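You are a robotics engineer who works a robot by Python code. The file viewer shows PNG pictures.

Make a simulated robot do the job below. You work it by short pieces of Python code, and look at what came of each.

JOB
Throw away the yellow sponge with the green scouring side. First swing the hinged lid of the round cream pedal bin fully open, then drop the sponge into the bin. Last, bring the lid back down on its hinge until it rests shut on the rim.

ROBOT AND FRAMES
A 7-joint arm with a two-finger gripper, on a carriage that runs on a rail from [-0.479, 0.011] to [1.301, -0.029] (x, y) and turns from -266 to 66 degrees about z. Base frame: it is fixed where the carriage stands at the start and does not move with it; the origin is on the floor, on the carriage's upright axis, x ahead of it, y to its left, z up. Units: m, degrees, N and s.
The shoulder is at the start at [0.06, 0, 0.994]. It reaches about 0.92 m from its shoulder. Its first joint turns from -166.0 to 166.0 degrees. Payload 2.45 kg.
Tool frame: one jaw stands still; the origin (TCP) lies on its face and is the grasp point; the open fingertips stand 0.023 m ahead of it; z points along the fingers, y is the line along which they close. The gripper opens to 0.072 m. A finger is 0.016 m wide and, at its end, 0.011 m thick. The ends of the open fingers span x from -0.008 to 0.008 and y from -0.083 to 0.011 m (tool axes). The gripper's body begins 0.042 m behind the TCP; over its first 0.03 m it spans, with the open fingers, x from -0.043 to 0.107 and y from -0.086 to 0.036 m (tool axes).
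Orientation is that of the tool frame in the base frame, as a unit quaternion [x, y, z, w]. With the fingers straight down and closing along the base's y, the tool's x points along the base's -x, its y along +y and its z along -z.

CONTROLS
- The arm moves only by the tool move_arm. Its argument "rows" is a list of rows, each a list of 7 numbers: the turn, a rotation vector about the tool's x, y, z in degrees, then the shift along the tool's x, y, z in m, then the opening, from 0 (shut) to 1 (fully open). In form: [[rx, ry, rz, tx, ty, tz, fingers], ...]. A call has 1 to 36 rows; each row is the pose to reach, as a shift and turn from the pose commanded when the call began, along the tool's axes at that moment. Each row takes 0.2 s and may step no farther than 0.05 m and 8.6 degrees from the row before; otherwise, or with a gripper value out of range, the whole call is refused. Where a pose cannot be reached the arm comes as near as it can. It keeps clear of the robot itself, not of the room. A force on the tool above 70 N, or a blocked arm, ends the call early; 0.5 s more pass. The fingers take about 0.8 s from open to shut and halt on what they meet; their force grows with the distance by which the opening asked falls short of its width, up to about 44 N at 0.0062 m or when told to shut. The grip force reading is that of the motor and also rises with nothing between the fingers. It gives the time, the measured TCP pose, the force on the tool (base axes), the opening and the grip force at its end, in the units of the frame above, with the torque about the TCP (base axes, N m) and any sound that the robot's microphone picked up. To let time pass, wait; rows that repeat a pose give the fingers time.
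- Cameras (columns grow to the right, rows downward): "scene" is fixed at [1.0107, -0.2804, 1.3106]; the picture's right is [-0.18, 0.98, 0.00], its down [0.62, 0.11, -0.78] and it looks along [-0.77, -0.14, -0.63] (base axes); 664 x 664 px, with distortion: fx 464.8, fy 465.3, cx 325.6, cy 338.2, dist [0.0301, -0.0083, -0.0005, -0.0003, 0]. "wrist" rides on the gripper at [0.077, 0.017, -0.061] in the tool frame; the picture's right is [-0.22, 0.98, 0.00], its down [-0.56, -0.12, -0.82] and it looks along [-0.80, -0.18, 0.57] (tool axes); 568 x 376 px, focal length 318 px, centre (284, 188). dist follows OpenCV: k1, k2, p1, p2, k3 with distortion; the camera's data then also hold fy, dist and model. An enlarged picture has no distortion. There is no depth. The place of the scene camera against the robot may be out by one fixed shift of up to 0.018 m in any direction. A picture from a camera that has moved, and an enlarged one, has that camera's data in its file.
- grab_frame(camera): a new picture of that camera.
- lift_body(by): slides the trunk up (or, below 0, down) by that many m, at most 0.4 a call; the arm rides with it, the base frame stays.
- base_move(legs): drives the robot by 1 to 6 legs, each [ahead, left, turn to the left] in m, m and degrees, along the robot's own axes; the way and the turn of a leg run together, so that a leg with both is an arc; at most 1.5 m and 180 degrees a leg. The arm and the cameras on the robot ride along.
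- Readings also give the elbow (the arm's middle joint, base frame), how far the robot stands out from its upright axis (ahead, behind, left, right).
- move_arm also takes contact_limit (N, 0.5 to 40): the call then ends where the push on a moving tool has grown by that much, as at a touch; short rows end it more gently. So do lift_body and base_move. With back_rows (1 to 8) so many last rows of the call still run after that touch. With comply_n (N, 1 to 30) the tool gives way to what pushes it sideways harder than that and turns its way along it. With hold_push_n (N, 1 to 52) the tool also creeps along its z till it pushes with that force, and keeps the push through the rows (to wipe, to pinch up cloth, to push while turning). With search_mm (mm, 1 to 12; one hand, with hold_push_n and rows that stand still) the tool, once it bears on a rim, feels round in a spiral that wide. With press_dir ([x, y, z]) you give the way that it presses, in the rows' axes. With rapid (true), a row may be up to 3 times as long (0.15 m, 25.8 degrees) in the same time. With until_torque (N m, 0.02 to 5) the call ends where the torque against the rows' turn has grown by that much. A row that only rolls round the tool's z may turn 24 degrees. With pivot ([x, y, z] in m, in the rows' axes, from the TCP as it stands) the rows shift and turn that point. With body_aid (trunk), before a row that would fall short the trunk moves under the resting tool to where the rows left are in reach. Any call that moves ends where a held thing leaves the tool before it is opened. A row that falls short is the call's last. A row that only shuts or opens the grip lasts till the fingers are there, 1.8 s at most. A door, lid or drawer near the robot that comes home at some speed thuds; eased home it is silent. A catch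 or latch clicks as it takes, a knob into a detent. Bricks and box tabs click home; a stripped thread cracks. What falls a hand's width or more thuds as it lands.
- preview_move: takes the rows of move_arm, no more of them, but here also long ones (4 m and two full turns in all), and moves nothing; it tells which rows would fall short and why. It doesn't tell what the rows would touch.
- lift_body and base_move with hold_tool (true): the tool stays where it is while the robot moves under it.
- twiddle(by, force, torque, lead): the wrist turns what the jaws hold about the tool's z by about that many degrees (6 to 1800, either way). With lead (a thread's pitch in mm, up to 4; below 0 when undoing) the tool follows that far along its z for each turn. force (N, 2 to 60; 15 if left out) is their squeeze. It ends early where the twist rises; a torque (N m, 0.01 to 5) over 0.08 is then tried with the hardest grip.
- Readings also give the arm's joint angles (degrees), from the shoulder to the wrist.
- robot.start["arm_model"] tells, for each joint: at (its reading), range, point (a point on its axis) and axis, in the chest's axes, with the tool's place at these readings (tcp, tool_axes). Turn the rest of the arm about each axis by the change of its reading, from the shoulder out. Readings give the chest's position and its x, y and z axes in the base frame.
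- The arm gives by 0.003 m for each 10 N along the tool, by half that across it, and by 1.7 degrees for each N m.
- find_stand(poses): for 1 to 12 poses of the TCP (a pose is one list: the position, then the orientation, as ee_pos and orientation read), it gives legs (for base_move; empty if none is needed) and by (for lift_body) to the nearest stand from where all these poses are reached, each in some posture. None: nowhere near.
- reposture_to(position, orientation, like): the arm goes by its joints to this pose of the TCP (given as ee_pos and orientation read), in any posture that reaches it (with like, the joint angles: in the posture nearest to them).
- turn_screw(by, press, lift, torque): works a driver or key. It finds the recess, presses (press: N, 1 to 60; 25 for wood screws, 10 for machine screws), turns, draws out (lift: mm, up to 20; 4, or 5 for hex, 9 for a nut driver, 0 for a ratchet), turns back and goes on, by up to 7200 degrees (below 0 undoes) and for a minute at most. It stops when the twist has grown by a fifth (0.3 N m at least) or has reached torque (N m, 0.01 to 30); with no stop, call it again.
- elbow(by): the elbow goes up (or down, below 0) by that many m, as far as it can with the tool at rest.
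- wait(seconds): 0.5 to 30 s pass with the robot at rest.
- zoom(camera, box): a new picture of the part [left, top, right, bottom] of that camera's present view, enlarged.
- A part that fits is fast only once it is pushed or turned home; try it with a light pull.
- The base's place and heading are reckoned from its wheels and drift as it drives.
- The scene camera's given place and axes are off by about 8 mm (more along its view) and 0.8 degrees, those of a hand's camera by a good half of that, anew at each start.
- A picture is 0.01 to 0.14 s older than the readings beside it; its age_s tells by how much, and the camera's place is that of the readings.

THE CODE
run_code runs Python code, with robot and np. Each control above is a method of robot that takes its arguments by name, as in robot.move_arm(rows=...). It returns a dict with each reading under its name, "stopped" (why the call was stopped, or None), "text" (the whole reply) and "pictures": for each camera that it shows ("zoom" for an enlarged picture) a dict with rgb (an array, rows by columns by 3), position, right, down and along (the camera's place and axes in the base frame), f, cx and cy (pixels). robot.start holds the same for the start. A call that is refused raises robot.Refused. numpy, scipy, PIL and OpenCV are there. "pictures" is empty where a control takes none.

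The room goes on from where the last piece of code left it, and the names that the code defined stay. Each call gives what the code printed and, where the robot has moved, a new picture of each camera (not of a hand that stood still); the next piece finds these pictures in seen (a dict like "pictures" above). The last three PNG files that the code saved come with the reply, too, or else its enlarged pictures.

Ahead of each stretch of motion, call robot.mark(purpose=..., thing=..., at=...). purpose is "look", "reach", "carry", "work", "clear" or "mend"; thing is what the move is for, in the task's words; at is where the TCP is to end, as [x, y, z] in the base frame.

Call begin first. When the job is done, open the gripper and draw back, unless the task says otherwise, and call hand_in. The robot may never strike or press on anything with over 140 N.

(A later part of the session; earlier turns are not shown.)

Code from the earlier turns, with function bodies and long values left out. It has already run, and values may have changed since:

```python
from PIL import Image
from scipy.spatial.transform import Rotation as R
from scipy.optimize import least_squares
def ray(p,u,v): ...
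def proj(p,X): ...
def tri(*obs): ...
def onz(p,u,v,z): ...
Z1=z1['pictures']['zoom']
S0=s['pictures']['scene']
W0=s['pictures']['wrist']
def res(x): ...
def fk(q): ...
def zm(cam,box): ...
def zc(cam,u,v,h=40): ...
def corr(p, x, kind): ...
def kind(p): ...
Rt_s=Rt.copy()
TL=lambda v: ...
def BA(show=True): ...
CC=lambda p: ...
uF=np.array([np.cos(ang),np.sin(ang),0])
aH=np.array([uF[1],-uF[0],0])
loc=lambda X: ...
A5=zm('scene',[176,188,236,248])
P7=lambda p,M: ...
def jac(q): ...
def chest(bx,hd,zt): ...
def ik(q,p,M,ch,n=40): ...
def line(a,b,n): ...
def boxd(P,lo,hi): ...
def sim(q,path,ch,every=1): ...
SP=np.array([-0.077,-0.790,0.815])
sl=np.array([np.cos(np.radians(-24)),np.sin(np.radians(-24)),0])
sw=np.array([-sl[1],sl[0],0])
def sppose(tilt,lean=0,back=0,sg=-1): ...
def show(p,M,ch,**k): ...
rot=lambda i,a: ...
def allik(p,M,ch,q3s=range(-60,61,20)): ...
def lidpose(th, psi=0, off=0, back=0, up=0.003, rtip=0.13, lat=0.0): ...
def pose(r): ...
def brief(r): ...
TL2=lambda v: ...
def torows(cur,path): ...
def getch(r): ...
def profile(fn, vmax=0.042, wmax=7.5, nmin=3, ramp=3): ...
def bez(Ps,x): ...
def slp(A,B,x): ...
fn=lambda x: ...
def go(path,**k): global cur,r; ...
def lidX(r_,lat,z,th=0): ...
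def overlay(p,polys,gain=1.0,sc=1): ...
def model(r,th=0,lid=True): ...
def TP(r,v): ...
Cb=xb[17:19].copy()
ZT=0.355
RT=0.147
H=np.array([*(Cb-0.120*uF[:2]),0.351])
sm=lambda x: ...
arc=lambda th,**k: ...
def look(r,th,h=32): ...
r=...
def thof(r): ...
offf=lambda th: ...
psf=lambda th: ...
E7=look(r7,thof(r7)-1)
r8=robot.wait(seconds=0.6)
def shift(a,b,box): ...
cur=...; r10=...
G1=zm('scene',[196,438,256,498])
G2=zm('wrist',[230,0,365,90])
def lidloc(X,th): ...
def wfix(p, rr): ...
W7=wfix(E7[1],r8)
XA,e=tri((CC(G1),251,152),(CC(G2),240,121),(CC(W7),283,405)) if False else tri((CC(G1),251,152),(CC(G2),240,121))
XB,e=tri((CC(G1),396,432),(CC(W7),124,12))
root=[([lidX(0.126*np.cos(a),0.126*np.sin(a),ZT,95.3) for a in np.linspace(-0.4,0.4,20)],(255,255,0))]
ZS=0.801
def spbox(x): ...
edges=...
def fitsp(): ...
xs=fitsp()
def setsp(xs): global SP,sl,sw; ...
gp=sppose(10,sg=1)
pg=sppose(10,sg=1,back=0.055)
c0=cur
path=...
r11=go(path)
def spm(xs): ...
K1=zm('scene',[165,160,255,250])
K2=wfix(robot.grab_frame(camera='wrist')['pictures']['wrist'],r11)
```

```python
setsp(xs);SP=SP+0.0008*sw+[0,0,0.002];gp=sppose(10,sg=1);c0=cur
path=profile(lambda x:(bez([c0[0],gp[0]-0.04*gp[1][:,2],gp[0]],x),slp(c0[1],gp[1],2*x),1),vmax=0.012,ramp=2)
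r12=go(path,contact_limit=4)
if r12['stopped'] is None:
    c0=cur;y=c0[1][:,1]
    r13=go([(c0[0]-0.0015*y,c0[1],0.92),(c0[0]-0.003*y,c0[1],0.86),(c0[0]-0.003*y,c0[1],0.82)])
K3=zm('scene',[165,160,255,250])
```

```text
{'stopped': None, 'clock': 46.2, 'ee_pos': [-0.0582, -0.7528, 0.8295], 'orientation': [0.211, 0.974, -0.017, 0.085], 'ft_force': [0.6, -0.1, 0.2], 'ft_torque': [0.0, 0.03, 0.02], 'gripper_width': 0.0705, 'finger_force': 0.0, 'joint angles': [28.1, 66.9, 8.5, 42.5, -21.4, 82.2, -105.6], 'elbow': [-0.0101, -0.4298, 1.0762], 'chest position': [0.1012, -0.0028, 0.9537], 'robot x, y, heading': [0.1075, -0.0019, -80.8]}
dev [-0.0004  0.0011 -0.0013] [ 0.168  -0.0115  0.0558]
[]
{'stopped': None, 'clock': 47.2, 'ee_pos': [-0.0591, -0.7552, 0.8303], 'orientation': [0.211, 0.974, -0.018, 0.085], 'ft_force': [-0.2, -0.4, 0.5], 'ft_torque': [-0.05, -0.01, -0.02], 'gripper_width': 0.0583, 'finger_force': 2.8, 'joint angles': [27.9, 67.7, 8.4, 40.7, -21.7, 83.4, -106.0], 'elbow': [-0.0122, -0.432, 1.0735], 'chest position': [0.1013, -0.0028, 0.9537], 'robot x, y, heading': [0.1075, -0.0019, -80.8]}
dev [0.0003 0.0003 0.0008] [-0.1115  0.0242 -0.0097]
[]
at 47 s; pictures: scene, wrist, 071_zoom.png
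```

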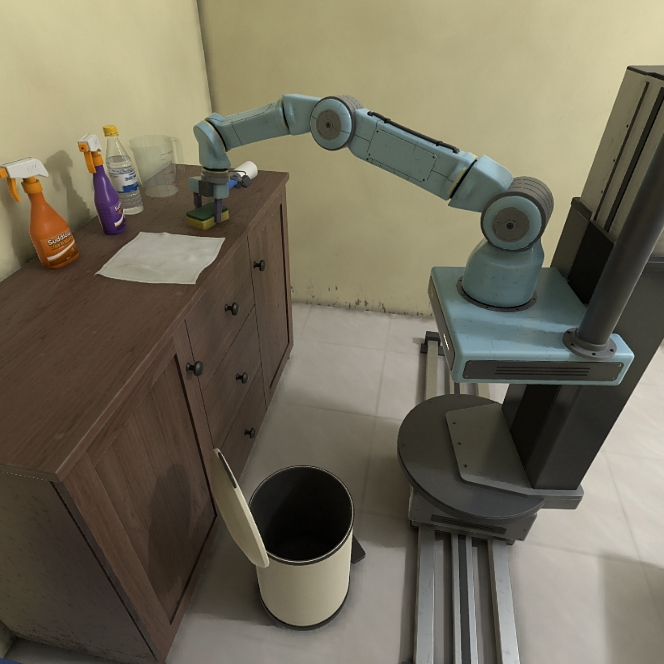

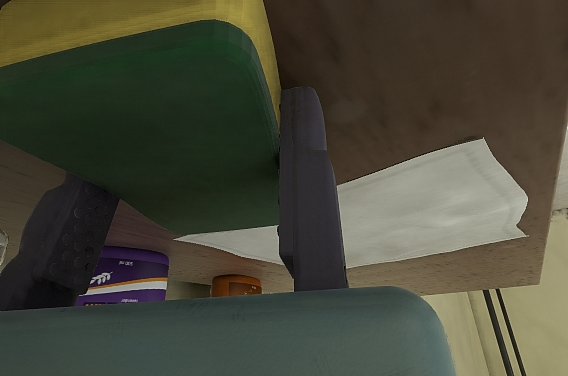

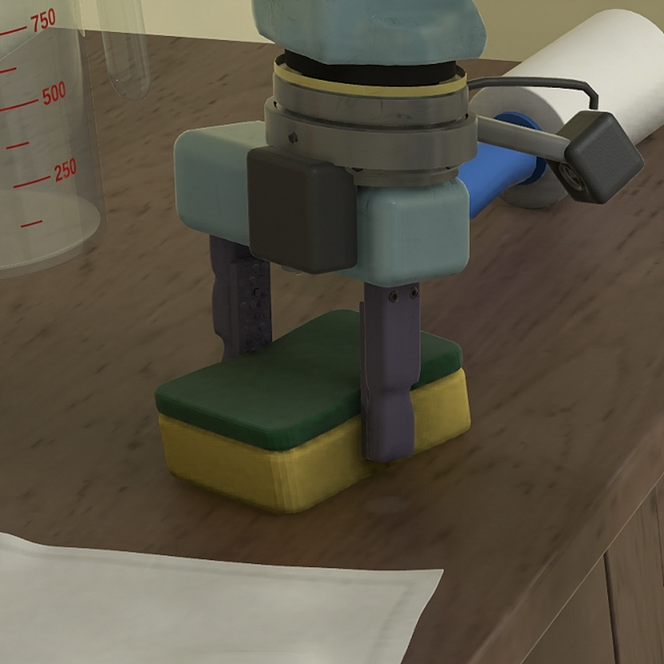

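```python
y=-uF;z=np.array([0,0,-1.]);MD=np.stack([np.cross(y,z),y,z],1)
PD=np.array([*(Cb-0.016*uF[:2]),0.345]);c0=cur
ctrl=[c0[0],c0[0]+[-0.01,0.01,0.13],[0.0,-0.45,0.93],[0.36,-0.38,0.68],PD+[0,0,0.22],PD]
path=[(c0[0],c0[1],0.70)]+profile(lambda x:(bez(ctrl,x),slp(c0[1],MD,sm((x-0.08)/0.8)),0.70),vmax=0.044)
print(len(path));q=sim(r13['joint angles'],[p[:2] for p in path],getch(r13),3)
def handpts(p,M,sponge=True):
    v=[(x,y,z) for x in(-0.043,0.03) for y in(-0.086,0.036) for z in(-0.042,-0.1)]+[(0.107,y,z) for y in(-0.01,0.04) for z in(-0.042,-0.09)]+[(x,y,0.023) for x in(-.008,.008) for y in(0.011,-0.083)]
    v+=[(0.05*np.cos(a),0.05*np.sin(a),z) for a in np.arange(8)*np.pi/4 for z in(-0.13,-0.2)]
    if sponge:v+=[(x,y,0.037) for x in(-0.05,0.05) for y in(0.007,-0.058)]
    return p+np.array(v)@M.T
LID=np.array([lidX(rr*np.cos(a),rr*np.sin(a),0.346,95.3) for a in np.linspace(0,2*np.pi,60) for rr in(0.03,0.06,0.09,0.125)]+[lidX(RT,l,0.352,95.3) for l in np.linspace(-.033,.033,7)])
RIM=np.array([lidX(0.12*np.cos(a),0.12*np.sin(a),0.346,0) for a in np.linspace(0,2*np.pi,90)])
from scipy.spatial.distance import cdist
for p,M,g in path:
    h=handpts(p,M);print(p.round(3),'board %.3f lid %.3f rim %.3f'%(boxd(h,[-0.47,-1.2,0],[0.715,-0.66,0.801]),cdist(h,LID).min(),cdist(h,RIM).min()))
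print(robot.preview_move(rows=torows(cur,path))['text'])
```

```text
26
0 [  28.   67.    8.   41.  -22.   83. -106.] err 0.000 elb [-0.01 -0.43  1.07] wr [-0.09 -0.74  1.01] shelf 0.22 col 0.30 board 0.14
3 [  30.   53.    9.   63.  -18.   75. -101.] err 0.000 elb [-0.01 -0.39  1.17] wr [-0.07 -0.69  1.07] shelf 0.26 col 0.28 board 0.20
6 [ 24.  37.   6.  98.  -6.  50. -73.] err 0.000 elb [ 0.04 -0.33  1.26] wr [ 0.   -0.58  1.06] shelf 0.29 col 0.26 board 0.21
9 [ 10.  33.  -1. 117.   5.  30. -43.] err 0.000 elb [ 0.1  -0.32  1.27] wr [ 0.1  -0.51  1.01] shelf 0.30 col 0.26 board 0.22
12 [ -7.  39.  -5. 125.  21.  15. -16.] err 0.000 elb [ 0.18 -0.34  1.25] wr [ 0.19 -0.46  0.95] shelf 0.28 col 0.27 board 0.23
15 [-20.  51.  -5. 122.  40.   7.   5.] err 0.000 elb [ 0.27 -0.36  1.18] wr [ 0.29 -0.44  0.87] shelf 0.25 col 0.29 board 0.24
18 [-33.  66.  -8. 109.  53.   9.  21.] err 0.000 elb [ 0.36 -0.35  1.09] wr [ 0.37 -0.43  0.77] shelf 0.22 col 0.29 board 0.25
21 [-42.  84. -15.  88.  56.  19.  33.] err 0.000 elb [ 0.42 -0.33  0.96] wr [ 0.43 -0.44  0.65] shelf 0.17 col 0.28 board 0.24
24 [-45. 103. -21.  64.  53.  27.  42.] err 0.000 elb [ 0.42 -0.3   0.83] wr [ 0.45 -0.45  0.54] shelf 0.10 col 0.27 board 0.23
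25 [-45. 105. -22.  61.  53.  28.  44.] err 0.000 elb [ 0.41 -0.3   0.81] wr [ 0.45 -0.45  0.53] shelf 0.09 col 0.27 board 0.23
[-0.059 -0.755  0.83 ] board 0.000 lid 0.552 rim 0.633
[-0.06  -0.753  0.844] board 0.000 lid 0.559 rim 0.643
[-0.058 -0.738  0.869] board 0.023 lid 0.566 rim 0.654
[-0.045 -0.703  0.89 ] board 0.043 lid 0.560 rim 0.652
[-0.025 -0.666  0.894] board 0.048 lid 0.542 rim 0.636
[-0.001 -0.63   0.89 ] board 0.045 lid 0.518 rim 0.613
[ 0.026 -0.599  0.879] board 0.048 lid 0.490 rim 0.587
[ 0.054 -0.571  0.866] board 0.035 lid 0.462 rim 0.559
[ 0.082 -0.547  0.849] board 0.041 lid 0.434 rim 0.529
[ 0.111 -0.526  0.831] board 0.063 lid 0.405 rim 0.496
[ 0.14  -0.507  0.811] board 0.086 lid 0.376 rim 0.463
[ 0.17  -0.491  0.79 ] board 0.109 lid 0.346 rim 0.430
[ 0.2   -0.476  0.766] board 0.131 lid 0.316 rim 0.397
[ 0.23  -0.464  0.741] board 0.143 lid 0.286 rim 0.364
[ 0.261 -0.454  0.714] board 0.154 lid 0.256 rim 0.332
[ 0.292 -0.446  0.685] board 0.163 lid 0.227 rim 0.300
[ 0.321 -0.44   0.654] board 0.167 lid 0.201 rim 0.271
[ 0.349 -0.436  0.621] board 0.169 lid 0.178 rim 0.237
[ 0.376 -0.435  0.587] board 0.170 lid 0.150 rim 0.203
[ 0.399 -0.436  0.551] board 0.169 lid 0.127 rim 0.168
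[ 0.419 -0.438  0.513] board 0.167 lid 0.110 rim 0.131
[ 0.434 -0.441  0.472] board 0.163 lid 0.089 rim 0.097
[ 0.445 -0.445  0.431] board 0.160 lid 0.076 rim 0.067
[ 0.45  -0.447  0.388] board 0.157 lid 0.067 rim 0.053
[ 0.452 -0.448  0.359] board 0.157 lid 0.064 rim 0.053
[ 0.452 -0.448  0.345] board 0.156 lid 0.064 rim 0.041
every row is in reach
at 47 s; pictures: scene, wrist
```

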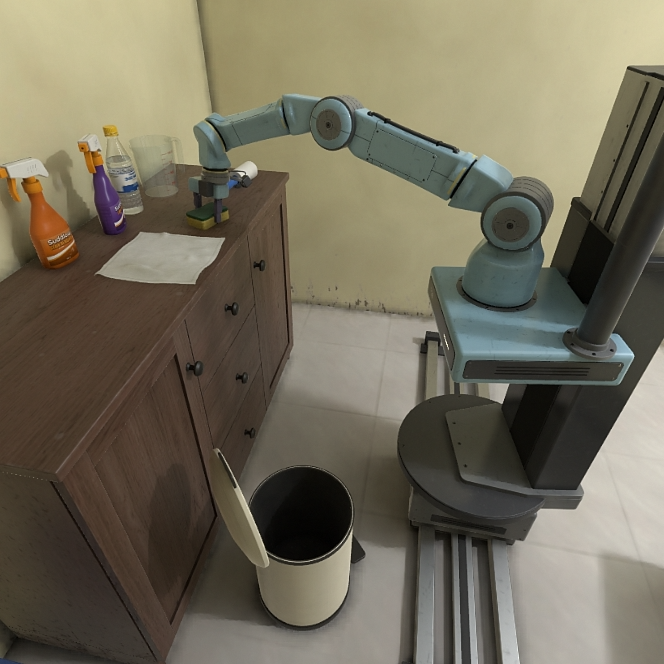

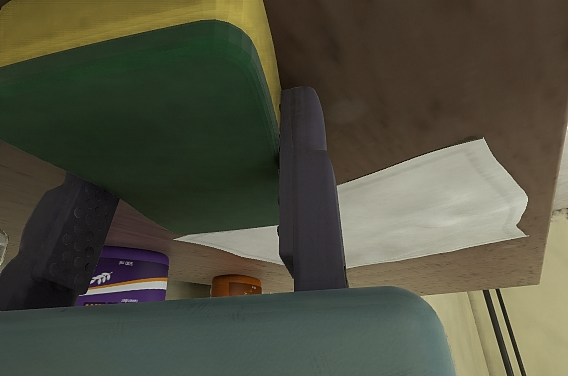

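```python
def carry(x):
    p=bez(ctrl,x);rad=p-[0.11,-0.06,0];rad[2]=0;rad/=np.linalg.norm(rad);ax=np.cross([0,0,1.],rad)
    lean=18*sm((x-0.1)/0.4)*(1-sm((x-0.62)/0.38))
    return p,R.from_rotvec(ax*np.radians(lean)).as_matrix()@slp(c0[1],MD,sm((x-0.08)/0.8)),0.70
path=[(c0[0],c0[1],0.70)]+profile(carry,vmax=0.044)
print(len(path));q=sim(r13['joint angles'],[p[:2] for p in path],getch(r13),3)
print(np.array([[boxd(handpts(p,M),[-0.47,-1.2,0],[0.715,-0.66,0.801]),cdist(handpts(p,M),LID).min(),cdist(handpts(p,M),RIM).min()] for p,M,g in path[3:]]).min(0))
```

```text
27
0 [  28.   67.    8.   41.  -22.   83. -106.] err 0.000 elb [-0.01 -0.43  1.07] wr [-0.09 -0.74  1.01] shelf 0.22 col 0.30 board 0.14
3 [  30.   53.    9.   62.  -19.   76. -101.] err 0.000 elb [-0.01 -0.39  1.17] wr [-0.07 -0.69  1.07] shelf 0.26 col 0.28 board 0.20
6 [ 24.  40.   5.  90. -12.  65. -78.] err 0.000 elb [ 0.04 -0.34  1.24] wr [-0.01 -0.61  1.06] shelf 0.28 col 0.27 board 0.20
9 [ 11.  38.  -2. 105.  -7.  56. -50.] err 0.000 elb [ 0.1  -0.34  1.25] wr [ 0.08 -0.57  1.02] shelf 0.29 col 0.27 board 0.19
12 [ -6.  41.  -9. 113.   0.  46. -20.] err 0.000 elb [ 0.18 -0.35  1.23] wr [ 0.18 -0.53  0.96] shelf 0.28 col 0.28 board 0.19
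15 [-23.  51. -14. 113.  11.  39.   8.] err 0.000 elb [ 0.28 -0.35  1.18] wr [ 0.28 -0.5   0.89] shelf 0.26 col 0.29 board 0.20
18 [-37.  65. -18. 104.  23.  36.  31.] err 0.000 elb [ 0.38 -0.34  1.09] wr [ 0.38 -0.47  0.79] shelf 0.23 col 0.29 board 0.21
21 [-42.  80. -16.  90.  36.  29.  45.] err 0.000 elb [ 0.42 -0.33  0.99] wr [ 0.43 -0.46  0.69] shelf 0.18 col 0.28 board 0.22
24 [-41.  97. -14.  70.  42.  22.  49.] err 0.000 elb [ 0.41 -0.32  0.87] wr [ 0.45 -0.45  0.57] shelf 0.12 col 0.28 board 0.23
26 [-42. 104. -16.  61.  42.  24.  51.] err 0.000 elb [ 0.4  -0.31  0.82] wr [ 0.45 -0.45  0.53] shelf 0.09 col 0.28 board 0.23
[0.0251 0.064  0.041 ]
at 47 s; pictures: none, as the robot has not moved
```

```python
robot.mark(purpose='carry',thing='yellow sponge with the green scouring side',at=[float(v) for v in PD])
r14=go(path)
K4=zm('scene',[190,400,420,630])
```

```text
{'stopped': None, 'clock': 53.3, 'ee_pos': [0.4544, -0.4488, 0.3458], 'orientation': [0.936, 0.353, 0.001, -0.001], 'ft_force': [-0.6, 0.0, 0.1], 'ft_torque': [0.01, 0.01, 0.01], 'gripper_width': 0.0498, 'finger_force': 4.5, 'joint angles': [-42.6, 104.2, -17.5, 60.7, 44.0, 25.8, 49.9], 'elbow': [0.4061, -0.3085, 0.8174], 'chest position': [0.1019, -0.0024, 0.9552], 'robot x, y, heading': [0.1075, -0.0019, -80.8]}
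dev [ 0.0026 -0.0006  0.0008] [ 0.1476 -0.0668  0.0266]
[]
at 53 s; pictures: scene, wrist, 076_zoom.png
```

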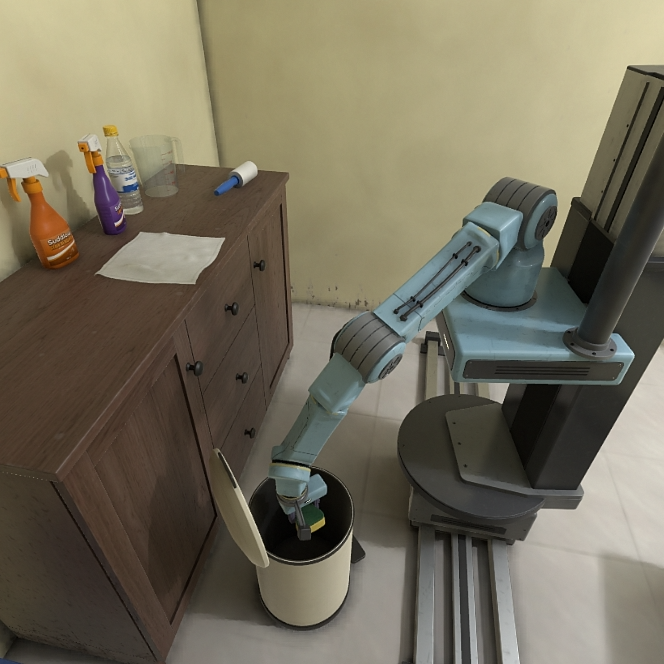

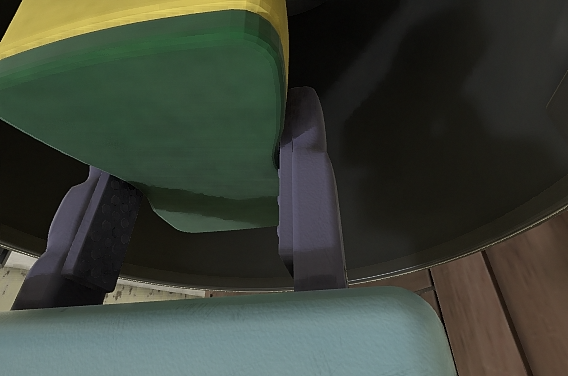

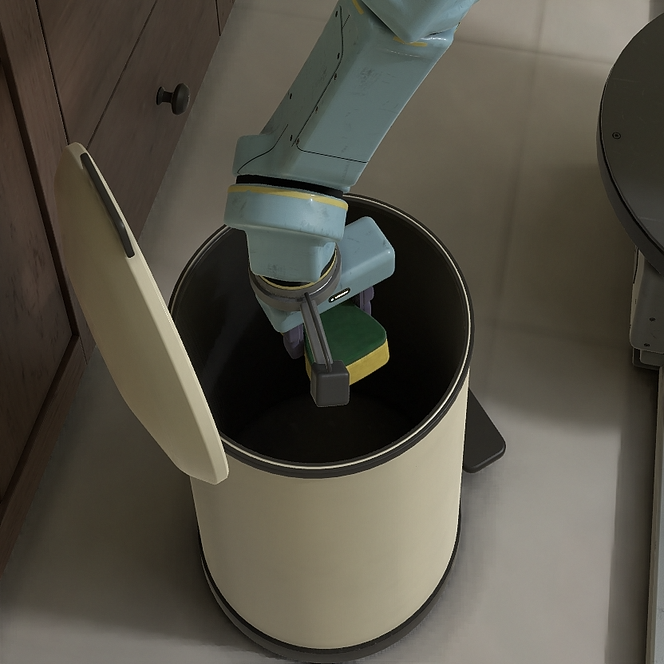

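```python
robot.mark(purpose='clear',thing='yellow sponge with the green scouring side',at=[float(v) for v in cur[0]])
r15=go([(cur[0],cur[1],1.0)]);print(r15['text'])
K5=zm('scene',[240,455,365,580]);Image.fromarray(overlay(K5,[],1.9,1)).save('a.png')
```

```text
{'stopped': None, 'clock': 53.8, 'ee_pos': [0.4546, -0.4483, 0.3486], 'orientation': [0.936, 0.353, 0.001, -0.001], 'ft_force': [-0.1, -0.8, -0.3], 'ft_torque': [-0.02, 0.0, -0.01], 'gripper_width': 0.0713, 'finger_force': 0.0, 'joint angles': [-42.6, 104.1, -17.5, 60.7, 43.9, 25.9, 49.9], 'elbow': [0.4055, -0.3069, 0.8233], 'chest position': [0.1019, -0.0024, 0.9552], 'robot x, y, heading': [0.1075, -0.0019, -80.8]}
dev [0.0002 0.0005 0.0028] [0. 0. 0.]
[]
clock: 53.8
ee_pos: [0.4546, -0.4483, 0.3486]
orientation: [0.936, 0.353, 0.001, -0.001]
ft_force: [-0.1, -0.8, -0.3]
mean force: [0.07, 0.04, -0.19]
ft_torque: [-0.02, 0.0, -0.01]
gripper_width: 0.0713
finger_force: 0.0
joint angles: [-42.6, 104.1, -17.5, 60.7, 43.9, 25.9, 49.9]
elbow: [0.4055, -0.3069, 0.8233]
joints allow a turn about the tool's z of: [140.0, -290.0]
trunk travel left (down, up): [-0.437, 0.153]
robot x, y, heading: [0.1075, -0.0019, -80.8]
stands out: [0.546, 0.261, 1.409, 0.799]
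chest position: [0.1019, -0.0024, 0.9552]
chest axes: [[0.1569, -0.9876, 0.0], [0.9876, 0.1569, 0.0], [0.0, 0.0, 1.0]]
heard: thud
at 54 s; pictures: scene, wrist, a.png
```

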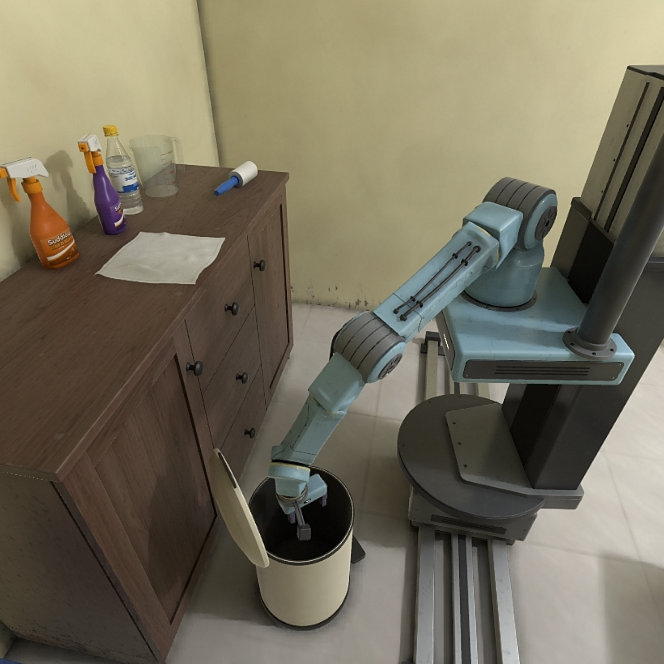

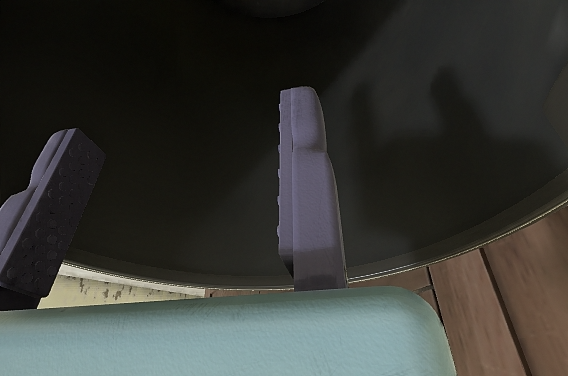

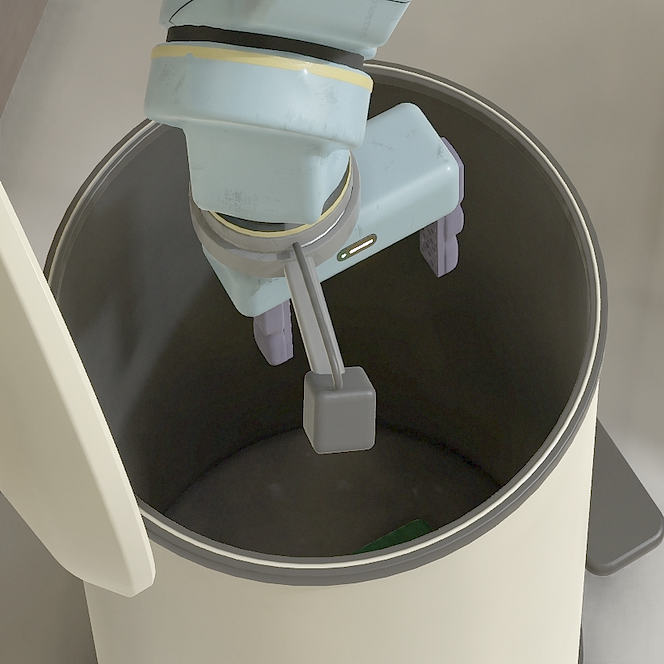

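```python
TH=95.5
tg=lidpose(TH,psf(TH),offf(TH));pg=lidpose(TH,psf(TH),offf(TH),back=0.04,up=0.006);c0=cur
path=profile(lambda x:(bez([c0[0],[0.452,-0.446,0.60],[0.46,-0.46,0.70],pg[0]],x),slp(c0[1],pg[1],x),1-0.62*min(1,1.6*x)))
q=sim(r15['joint angles'],[p[:2] for p in path],getch(r15),3)
cl=min(cdist(handpts(p,M,False),LID).min() for p,M,g in path);print(cl,pg[0],tg[0])
robot.mark(purpose='reach',thing='lid of the cream pedal bin',at=[float(v) for v in tg[0]])
if cl>0.02 and q[5]>0:
    r16=go(path)
    if r16['stopped'] is None:
        r17=robot.lift_body(by=-0.15,hold_tool=True);brief(r17);cur=pose(r17)
        L1=zm('scene',[190,425,270,505]);L2=wfix(zm('wrist',[150,0,390,160]),r17)
        Image.fromarray(overlay(L1,model(r17,95.3),1.5,1)).save('a.png');Image.fromarray(overlay(L2,model(r17,95.3),1.6,2)).save('b.png')
```

```text
0 [-42. 102. -16.  64.  44.  25.  49.] err 0.000 elb [ 0.41 -0.31  0.84] wr [ 0.45 -0.45  0.54] shelf 0.10 col 0.28 board 0.23
3 [-41.  85. -13.  83.  45.  22.  44.] err 0.000 elb [ 0.42 -0.33  0.95] wr [ 0.45 -0.45  0.65] shelf 0.17 col 0.29 board 0.23
6 [-43.  70. -17.  92.  39.  31.  43.] err 0.000 elb [ 0.42 -0.31  1.06] wr [ 0.46 -0.47  0.78] shelf 0.21 col 0.28 board 0.21
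9 [-43.  69. -24.  75.  26.  55.  47.] err 0.000 elb [ 0.41 -0.31  1.07] wr [ 0.5  -0.54  0.85] shelf 0.21 col 0.28 board 0.14
11 [-41.  75. -25.  60.  22.  63.  49.] err 0.000 elb [ 0.41 -0.33  1.02] wr [ 0.53 -0.57  0.84] shelf 0.20 col 0.28 board 0.11
0.02639532054173791 [ 0.5397 -0.5583  0.6622] [ 0.5402 -0.5525  0.6228]
{'stopped': None, 'clock': 56.9, 'ee_pos': [0.5378, -0.5584, 0.66], 'orientation': [0.935, 0.35, 0.045, -0.03], 'ft_force': [0.1, 0.0, 0.2], 'ft_torque': [0.01, 0.0, -0.01], 'gripper_width': 0.0274, 'finger_force': 0.1, 'joint angles': [-41.0, 75.2, -24.5, 60.9, 21.2, 62.6, 49.8], 'elbow': [0.4067, -0.3332, 1.0251], 'chest position': [0.102, -0.0024, 0.9552], 'robot x, y, heading': [0.1075, -0.0019, -80.8]}
dev [-0.0019 -0.0001 -0.0022] [-0.0614 -0.0912 -0.1814]
[]
{'stopped': None, 'clock': 59.7, 'ee_pos': [0.538, -0.5589, 0.6604], 'orientation': [0.936, 0.349, 0.046, -0.029], 'ft_force': [-0.3, -0.3, -0.4], 'ft_torque': [0.0, 0.02, -0.02], 'gripper_width': 0.0274, 'finger_force': 0.1, 'joint angles': [-43.2, 61.4, -28.7, 64.1, 13.5, 75.9, 47.5], 'elbow': [0.3928, -0.3046, 0.9669], 'chest position': [0.102, -0.0015, 0.8048], 'robot x, y, heading': [0.1075, -0.0019, -80.8]}
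at 60 s; pictures: scene, wrist, a.png, b.png
```

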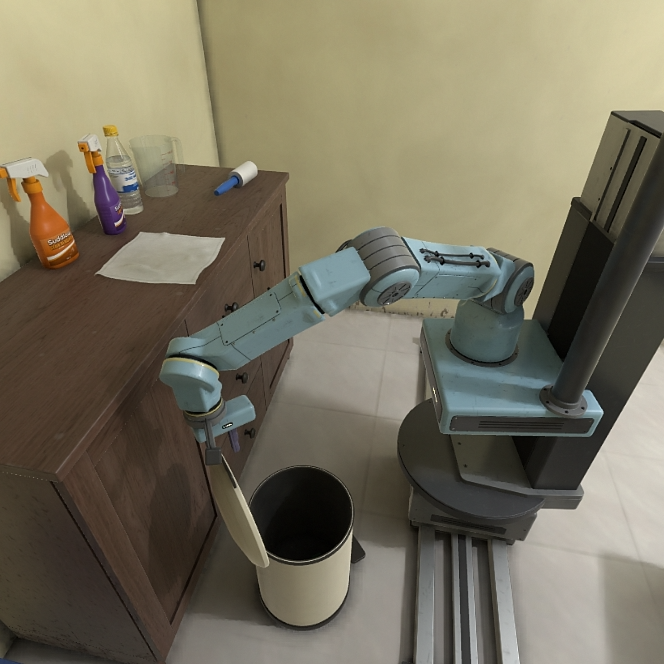

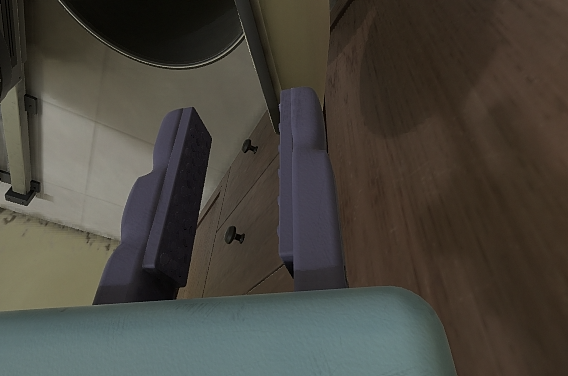

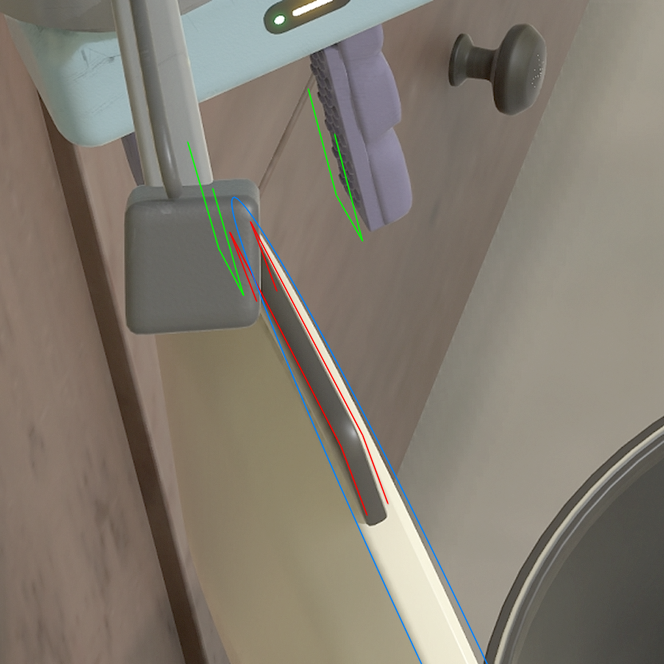

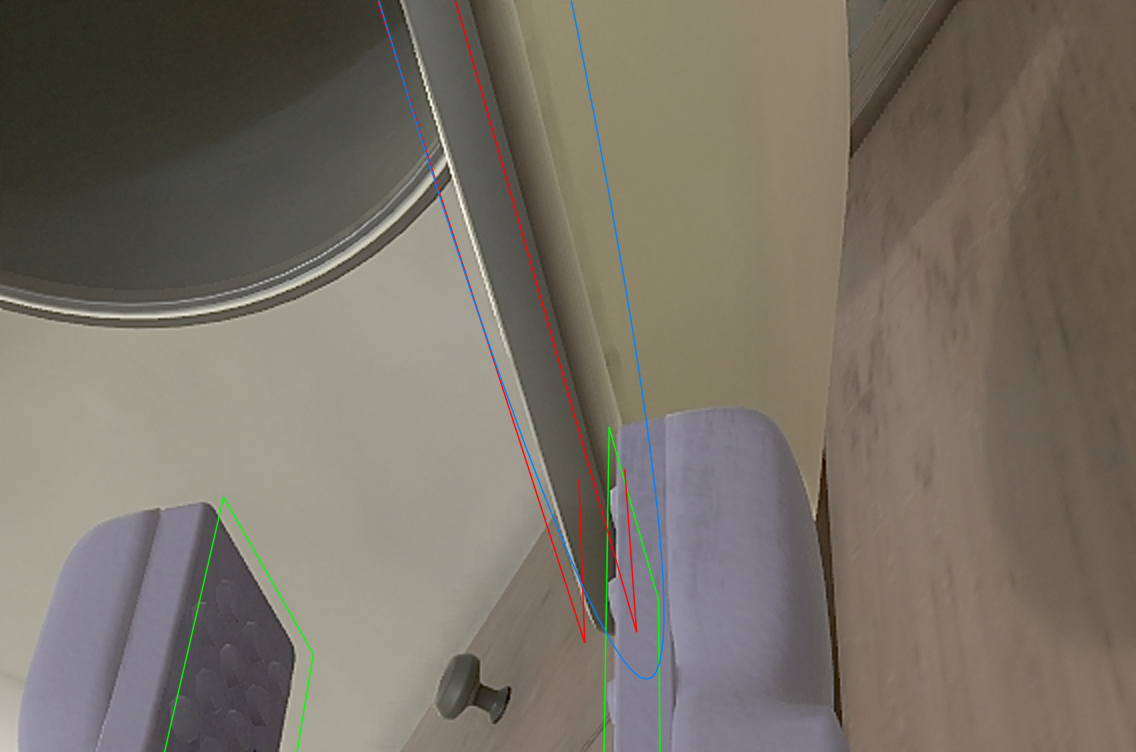

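```python
tg=lidpose(TH,psf(TH),offf(TH),up=0.004,rtip=0.131);mid=lidpose(TH,psf(TH),offf(TH),up=0.005,back=0.02);c0=cur
path=profile(lambda x:(bez([c0[0],mid[0],tg[0]],x),slp(c0[1],tg[1],x),0.38-0.2*x**2),vmax=0.009,ramp=2)
r18=go(path,contact_limit=3)
E18=look(r18,95.3)
path=profile(lambda x:arc(TH-(TH-5)*x,rtip=0.1305),vmax=0.022,wmax=5)+[arc(th,rtip=0.1305) for th in(3.8,2.8,2.0,1.3,0.6,0)]
print(len(path));q=sim(r18['joint angles'],[p[:2] for p in path],getch(r18),4)
print(robot.preview_move(rows=torows(cur,path))['text'])
```

```text
{'stopped': None, 'clock': 61.8, 'ee_pos': [0.5416, -0.553, 0.6231], 'orientation': [0.933, 0.354, 0.048, -0.034], 'ft_force': [-0.2, 0.0, 0.8], 'ft_torque': [-0.02, 0.0, 0.0], 'gripper_width': 0.0127, 'finger_force': 0.1, 'joint angles': [-43.1, 64.3, -27.4, 64.5, 15.5, 72.4, 47.8], 'elbow': [0.4003, -0.3091, 0.9525], 'chest position': [0.102, -0.0014, 0.8048], 'robot x, y, heading': [0.1075, -0.0019, -80.8]}
dev [ 0.0007  0.0002 -0.0006] [ 0.4747 -0.2758  0.3375]
[]
28
0 [-43.  63. -27.  68.  17.  70.  47.] err 0.000 elb [ 0.4  -0.31  0.96] wr [ 0.52 -0.57  0.8 ] shelf 0.23 col 0.27 board 0.12
4 [-33.  52. -14.  93.  35.  54.  29.] err 0.000 elb [ 0.34 -0.32  1.03] wr [ 0.42 -0.53  0.79] shelf 0.26 col 0.28 board 0.15
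8 [-11.  50.   9. 115.  69.  37. -16.] err 0.000 elb [ 0.23 -0.37  1.04] wr [ 0.32 -0.47  0.74] shelf 0.26 col 0.29 board 0.21
12 [ -2.  60.  12. 131. 107.  52. -86.] err 0.000 elb [ 0.19 -0.42  0.98] wr [ 0.24 -0.39  0.66] shelf 0.19 col 0.31 board 0.26
16 [   7.   80.   12.  132.  102.   77. -128.] err 0.000 elb [ 0.14 -0.47  0.84] wr [ 0.19 -0.32  0.55] shelf 0.12 col 0.32 board 0.22
20 [  16.   99.   13.  120.   85.   85. -147.] err 0.000 elb [ 0.07 -0.45  0.71] wr [ 0.16 -0.29  0.44] shelf 0.13 col 0.31 board 0.23
24 [  18.  104.   13.  114.   80.   87. -149.] err 0.000 elb [ 0.06 -0.44  0.67] wr [ 0.16 -0.29  0.4 ] shelf 0.11 col 0.31 board 0.24
27 [  19.  106.   13.  112.   78.   87. -150.] err 0.000 elb [ 0.06 -0.44  0.66] wr [ 0.15 -0.29  0.39] shelf 0.10 col 0.31 board 0.24
every row is in reach
at 62 s; pictures: scene, wrist, a.png, c.png
```

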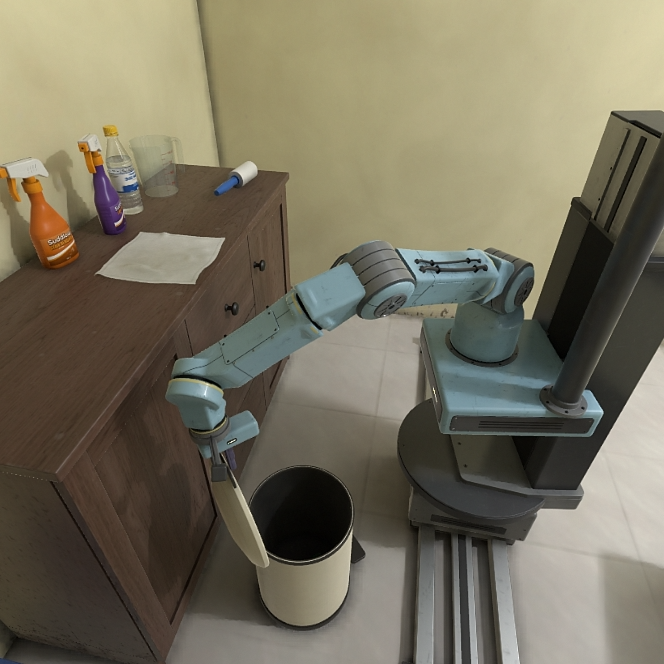

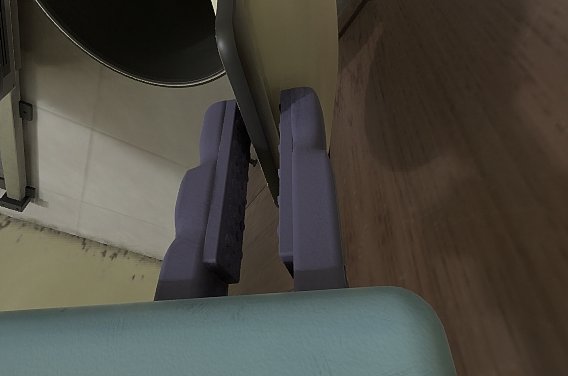

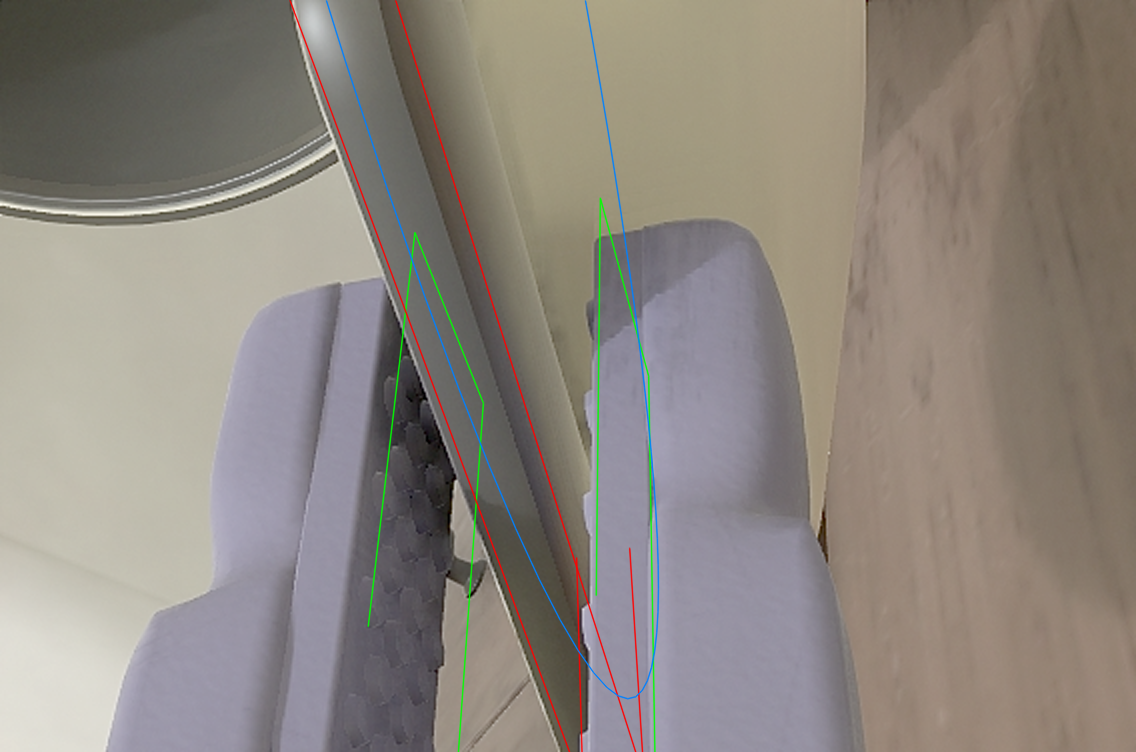

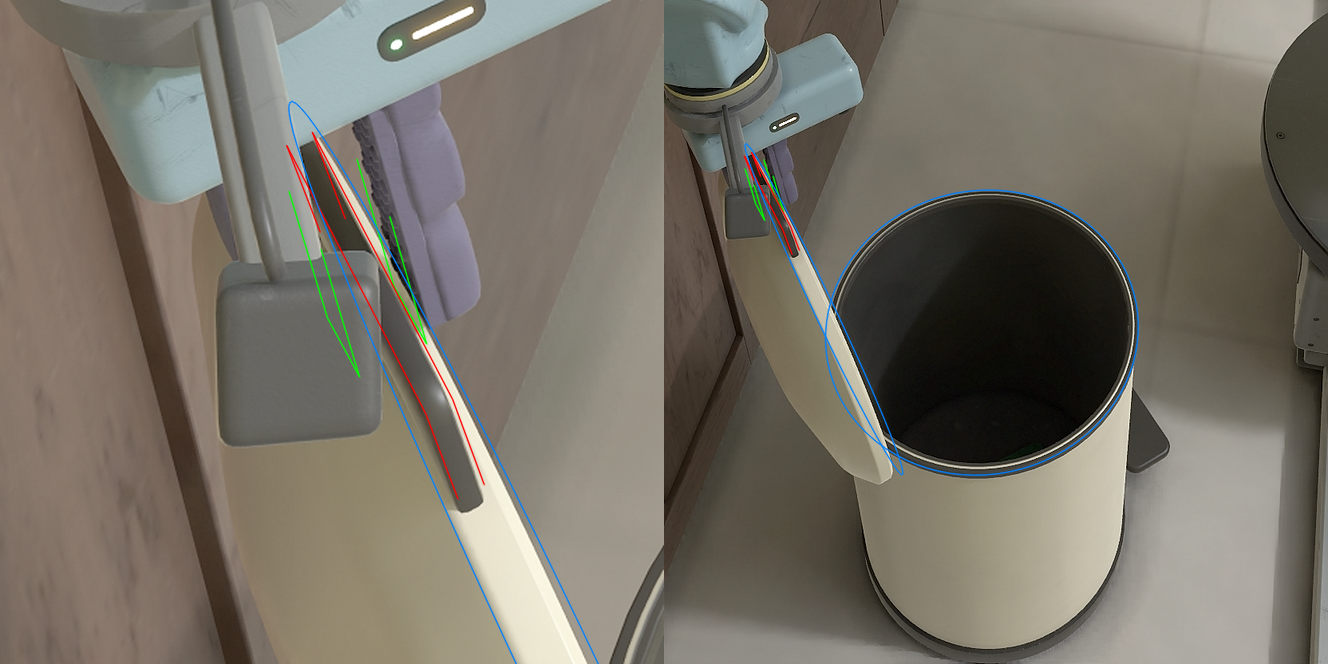

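```python
ch=getch(r18);pf,Mf,_=fk(r18['joint angles']);pf=ch[0]+ch[1]@pf;Mf=ch[1]@Mf
print(pf-tg[0],np.degrees(R.from_matrix(Mf@tg[1].T).as_rotvec()))
cur=((cur[0]+tg[0])/2,R.from_matrix([cur[1],tg[1],Mf]).mean().as_matrix())
robot.mark(purpose='work',thing='lid of the cream pedal bin',at=[float(v) for v in arc(0)[0]])
path=profile(lambda x:arc(TH-(TH-5)*x,rtip=0.1305),vmax=0.022,wmax=5)
r19=go(path);print(r19.get('heard'))
if r19['stopped'] is None:
    r20=go([arc(th,rtip=0.131) for th in(4,3,2.2,1.5,0.9,0.4,0)],contact_limit=5);print(r20.get('heard'))
E20=look(r,0)
```

```text
[0.001  0.0008 0.0008] [ 0.4113 -0.1071  0.4069]
{'stopped': None, 'clock': 66.7, 'ee_pos': [0.3302, -0.3288, 0.3874], 'orientation': [0.644, 0.439, 0.427, 0.458], 'ft_force': [-0.6, 0.8, -0.8], 'ft_torque': [0.05, 0.03, -0.01], 'gripper_width': 0.0128, 'finger_force': 1.3, 'joint angles': [15.5, 100.2, 12.2, 118.3, 83.4, 87.6, -148.5], 'elbow': [0.0738, -0.4515, 0.6963], 'chest position': [0.1018, -0.0019, 0.8051], 'robot x, y, heading': [0.1075, -0.0019, -80.8]}
dev [-0.001   0.0021  0.0015] [0.0209 0.2027 0.0419]
[]
None
{'stopped': None, 'clock': 68.7, 'ee_pos': [0.3299, -0.3295, 0.3618], 'orientation': [0.616, 0.44, 0.429, 0.493], 'ft_force': [-0.3, -0.2, -0.3], 'ft_torque': [0.01, 0.01, -0.02], 'gripper_width': 0.0124, 'finger_force': 0.0, 'joint angles': [17.8, 105.6, 12.7, 111.8, 77.8, 89.0, -150.4], 'elbow': [0.0623, -0.4374, 0.6609], 'chest position': [0.1018, -0.0019, 0.8051], 'robot x, y, heading': [0.1075, -0.0019, -80.8]}
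dev [ 0.0003 -0.0005 -0.0003] [-0.2235  0.2733 -0.1054]
[]
None
at 69 s; pictures: scene, wrist, a.png, c.png
```

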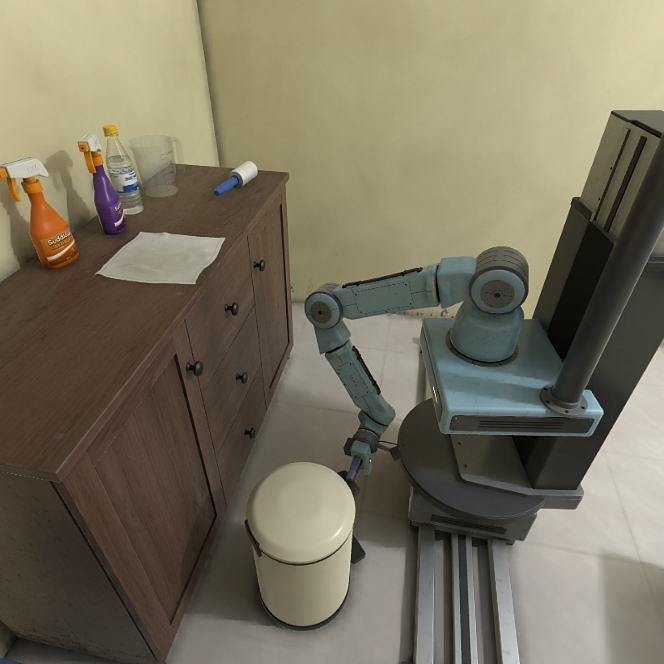

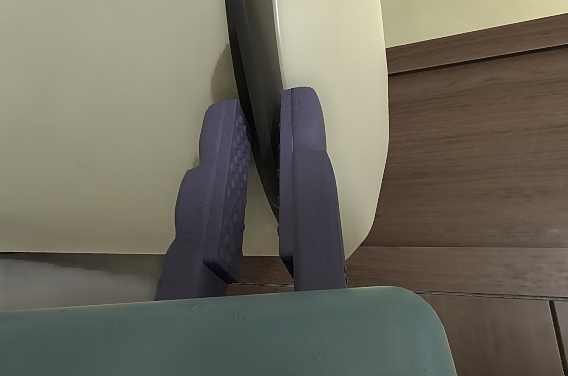

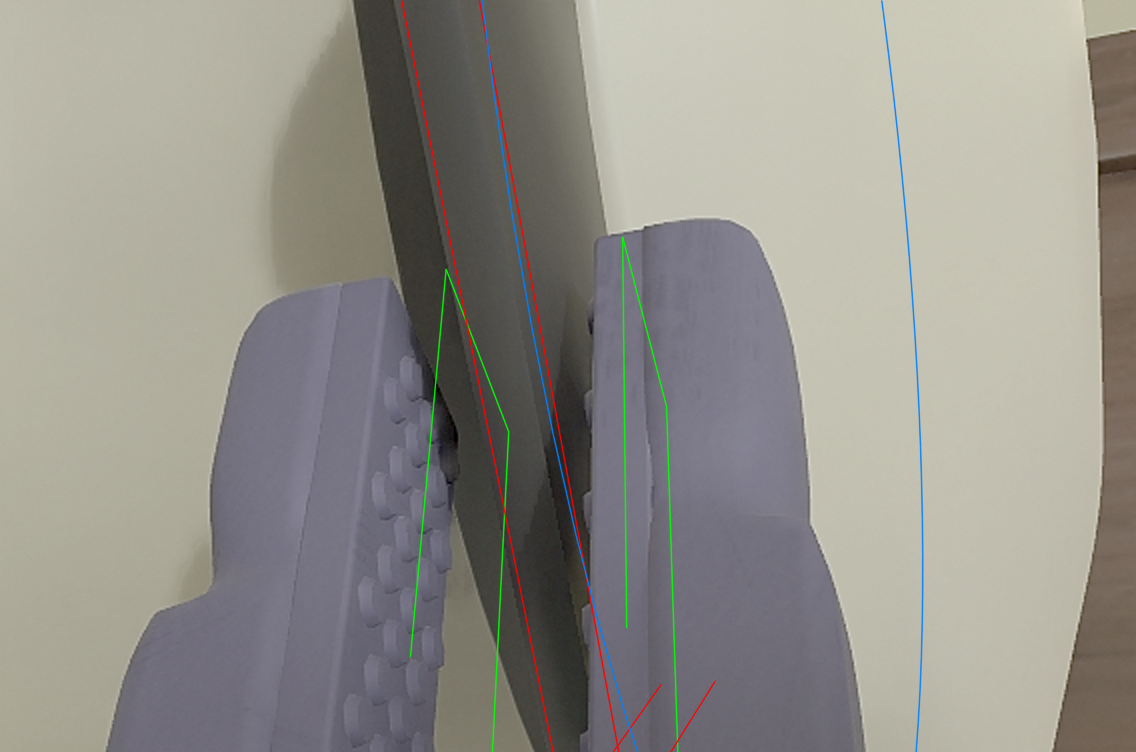

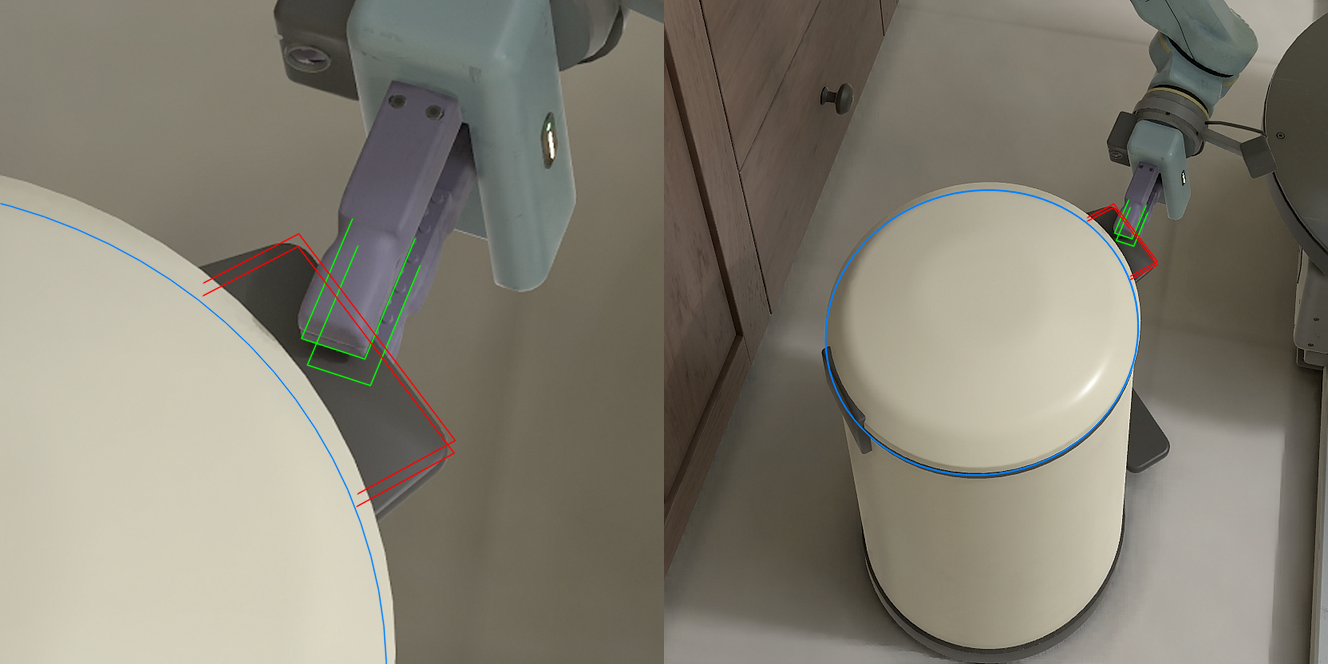

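```python
c0=cur;z=c0[1][:,2];end=c0[0]-0.12*z+[0,-0.02,0.04]
path=profile(lambda x:(bez([c0[0],c0[0]-0.08*z,end],x),c0[1],0.18+0.82*min(1,0.1+1.3*x)),vmax=0.028)
pv=robot.preview_move(rows=torows(cur,path))['text'];print(pv)
robot.mark(purpose='clear',thing='lid of the cream pedal bin',at=[float(v) for v in end])
if 'every row' in pv:
    r21=go(path);print(r21.get('heard'))
N1=zm('scene',[215,445,405,635])
print('lid',shift(Z1,N1,(100,50,420,430)),'tab',shift(Z1,N1,(420,85,515,190)),'base',shift(Z1,N1,(150,500,480,655)))
Image.fromarray(np.hstack([Z1['rgb'],N1['rgb']])).save('a.png')
N2=robot.grab_frame(camera='scene')['pictures']['scene']
Image.fromarray(np.hstack([S0['rgb'][100:460,:330],N2['rgb'][100:460,:330]])).resize((1320,720)).save('b.png')
```

```text
every row is in reach
{'stopped': None, 'clock': 70.5, 'ee_pos': [0.2152, -0.3213, 0.4177], 'orientation': [0.616, 0.439, 0.428, 0.494], 'ft_force': [-0.1, -0.5, 0.1], 'ft_torque': [-0.03, 0.02, 0.01], 'gripper_width': 0.0713, 'finger_force': 0.0, 'joint angles': [31.0, 96.4, 2.7, 121.8, 63.3, 90.5, -150.0], 'elbow': [-0.0376, -0.4317, 0.7207], 'chest position': [0.1018, -0.0019, 0.8051], 'robot x, y, heading': [0.1075, -0.0019, -80.8]}
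dev [ 0.0008  0.0006 -0.0016] [-0.0719 -0.0363 -0.1763]
[]
None
lid [-0.3154  0.6231] tab [0.2661 0.5864] base [0.0561 0.4526]
at 70 s; pictures: scene, wrist, a.png, b.png
```

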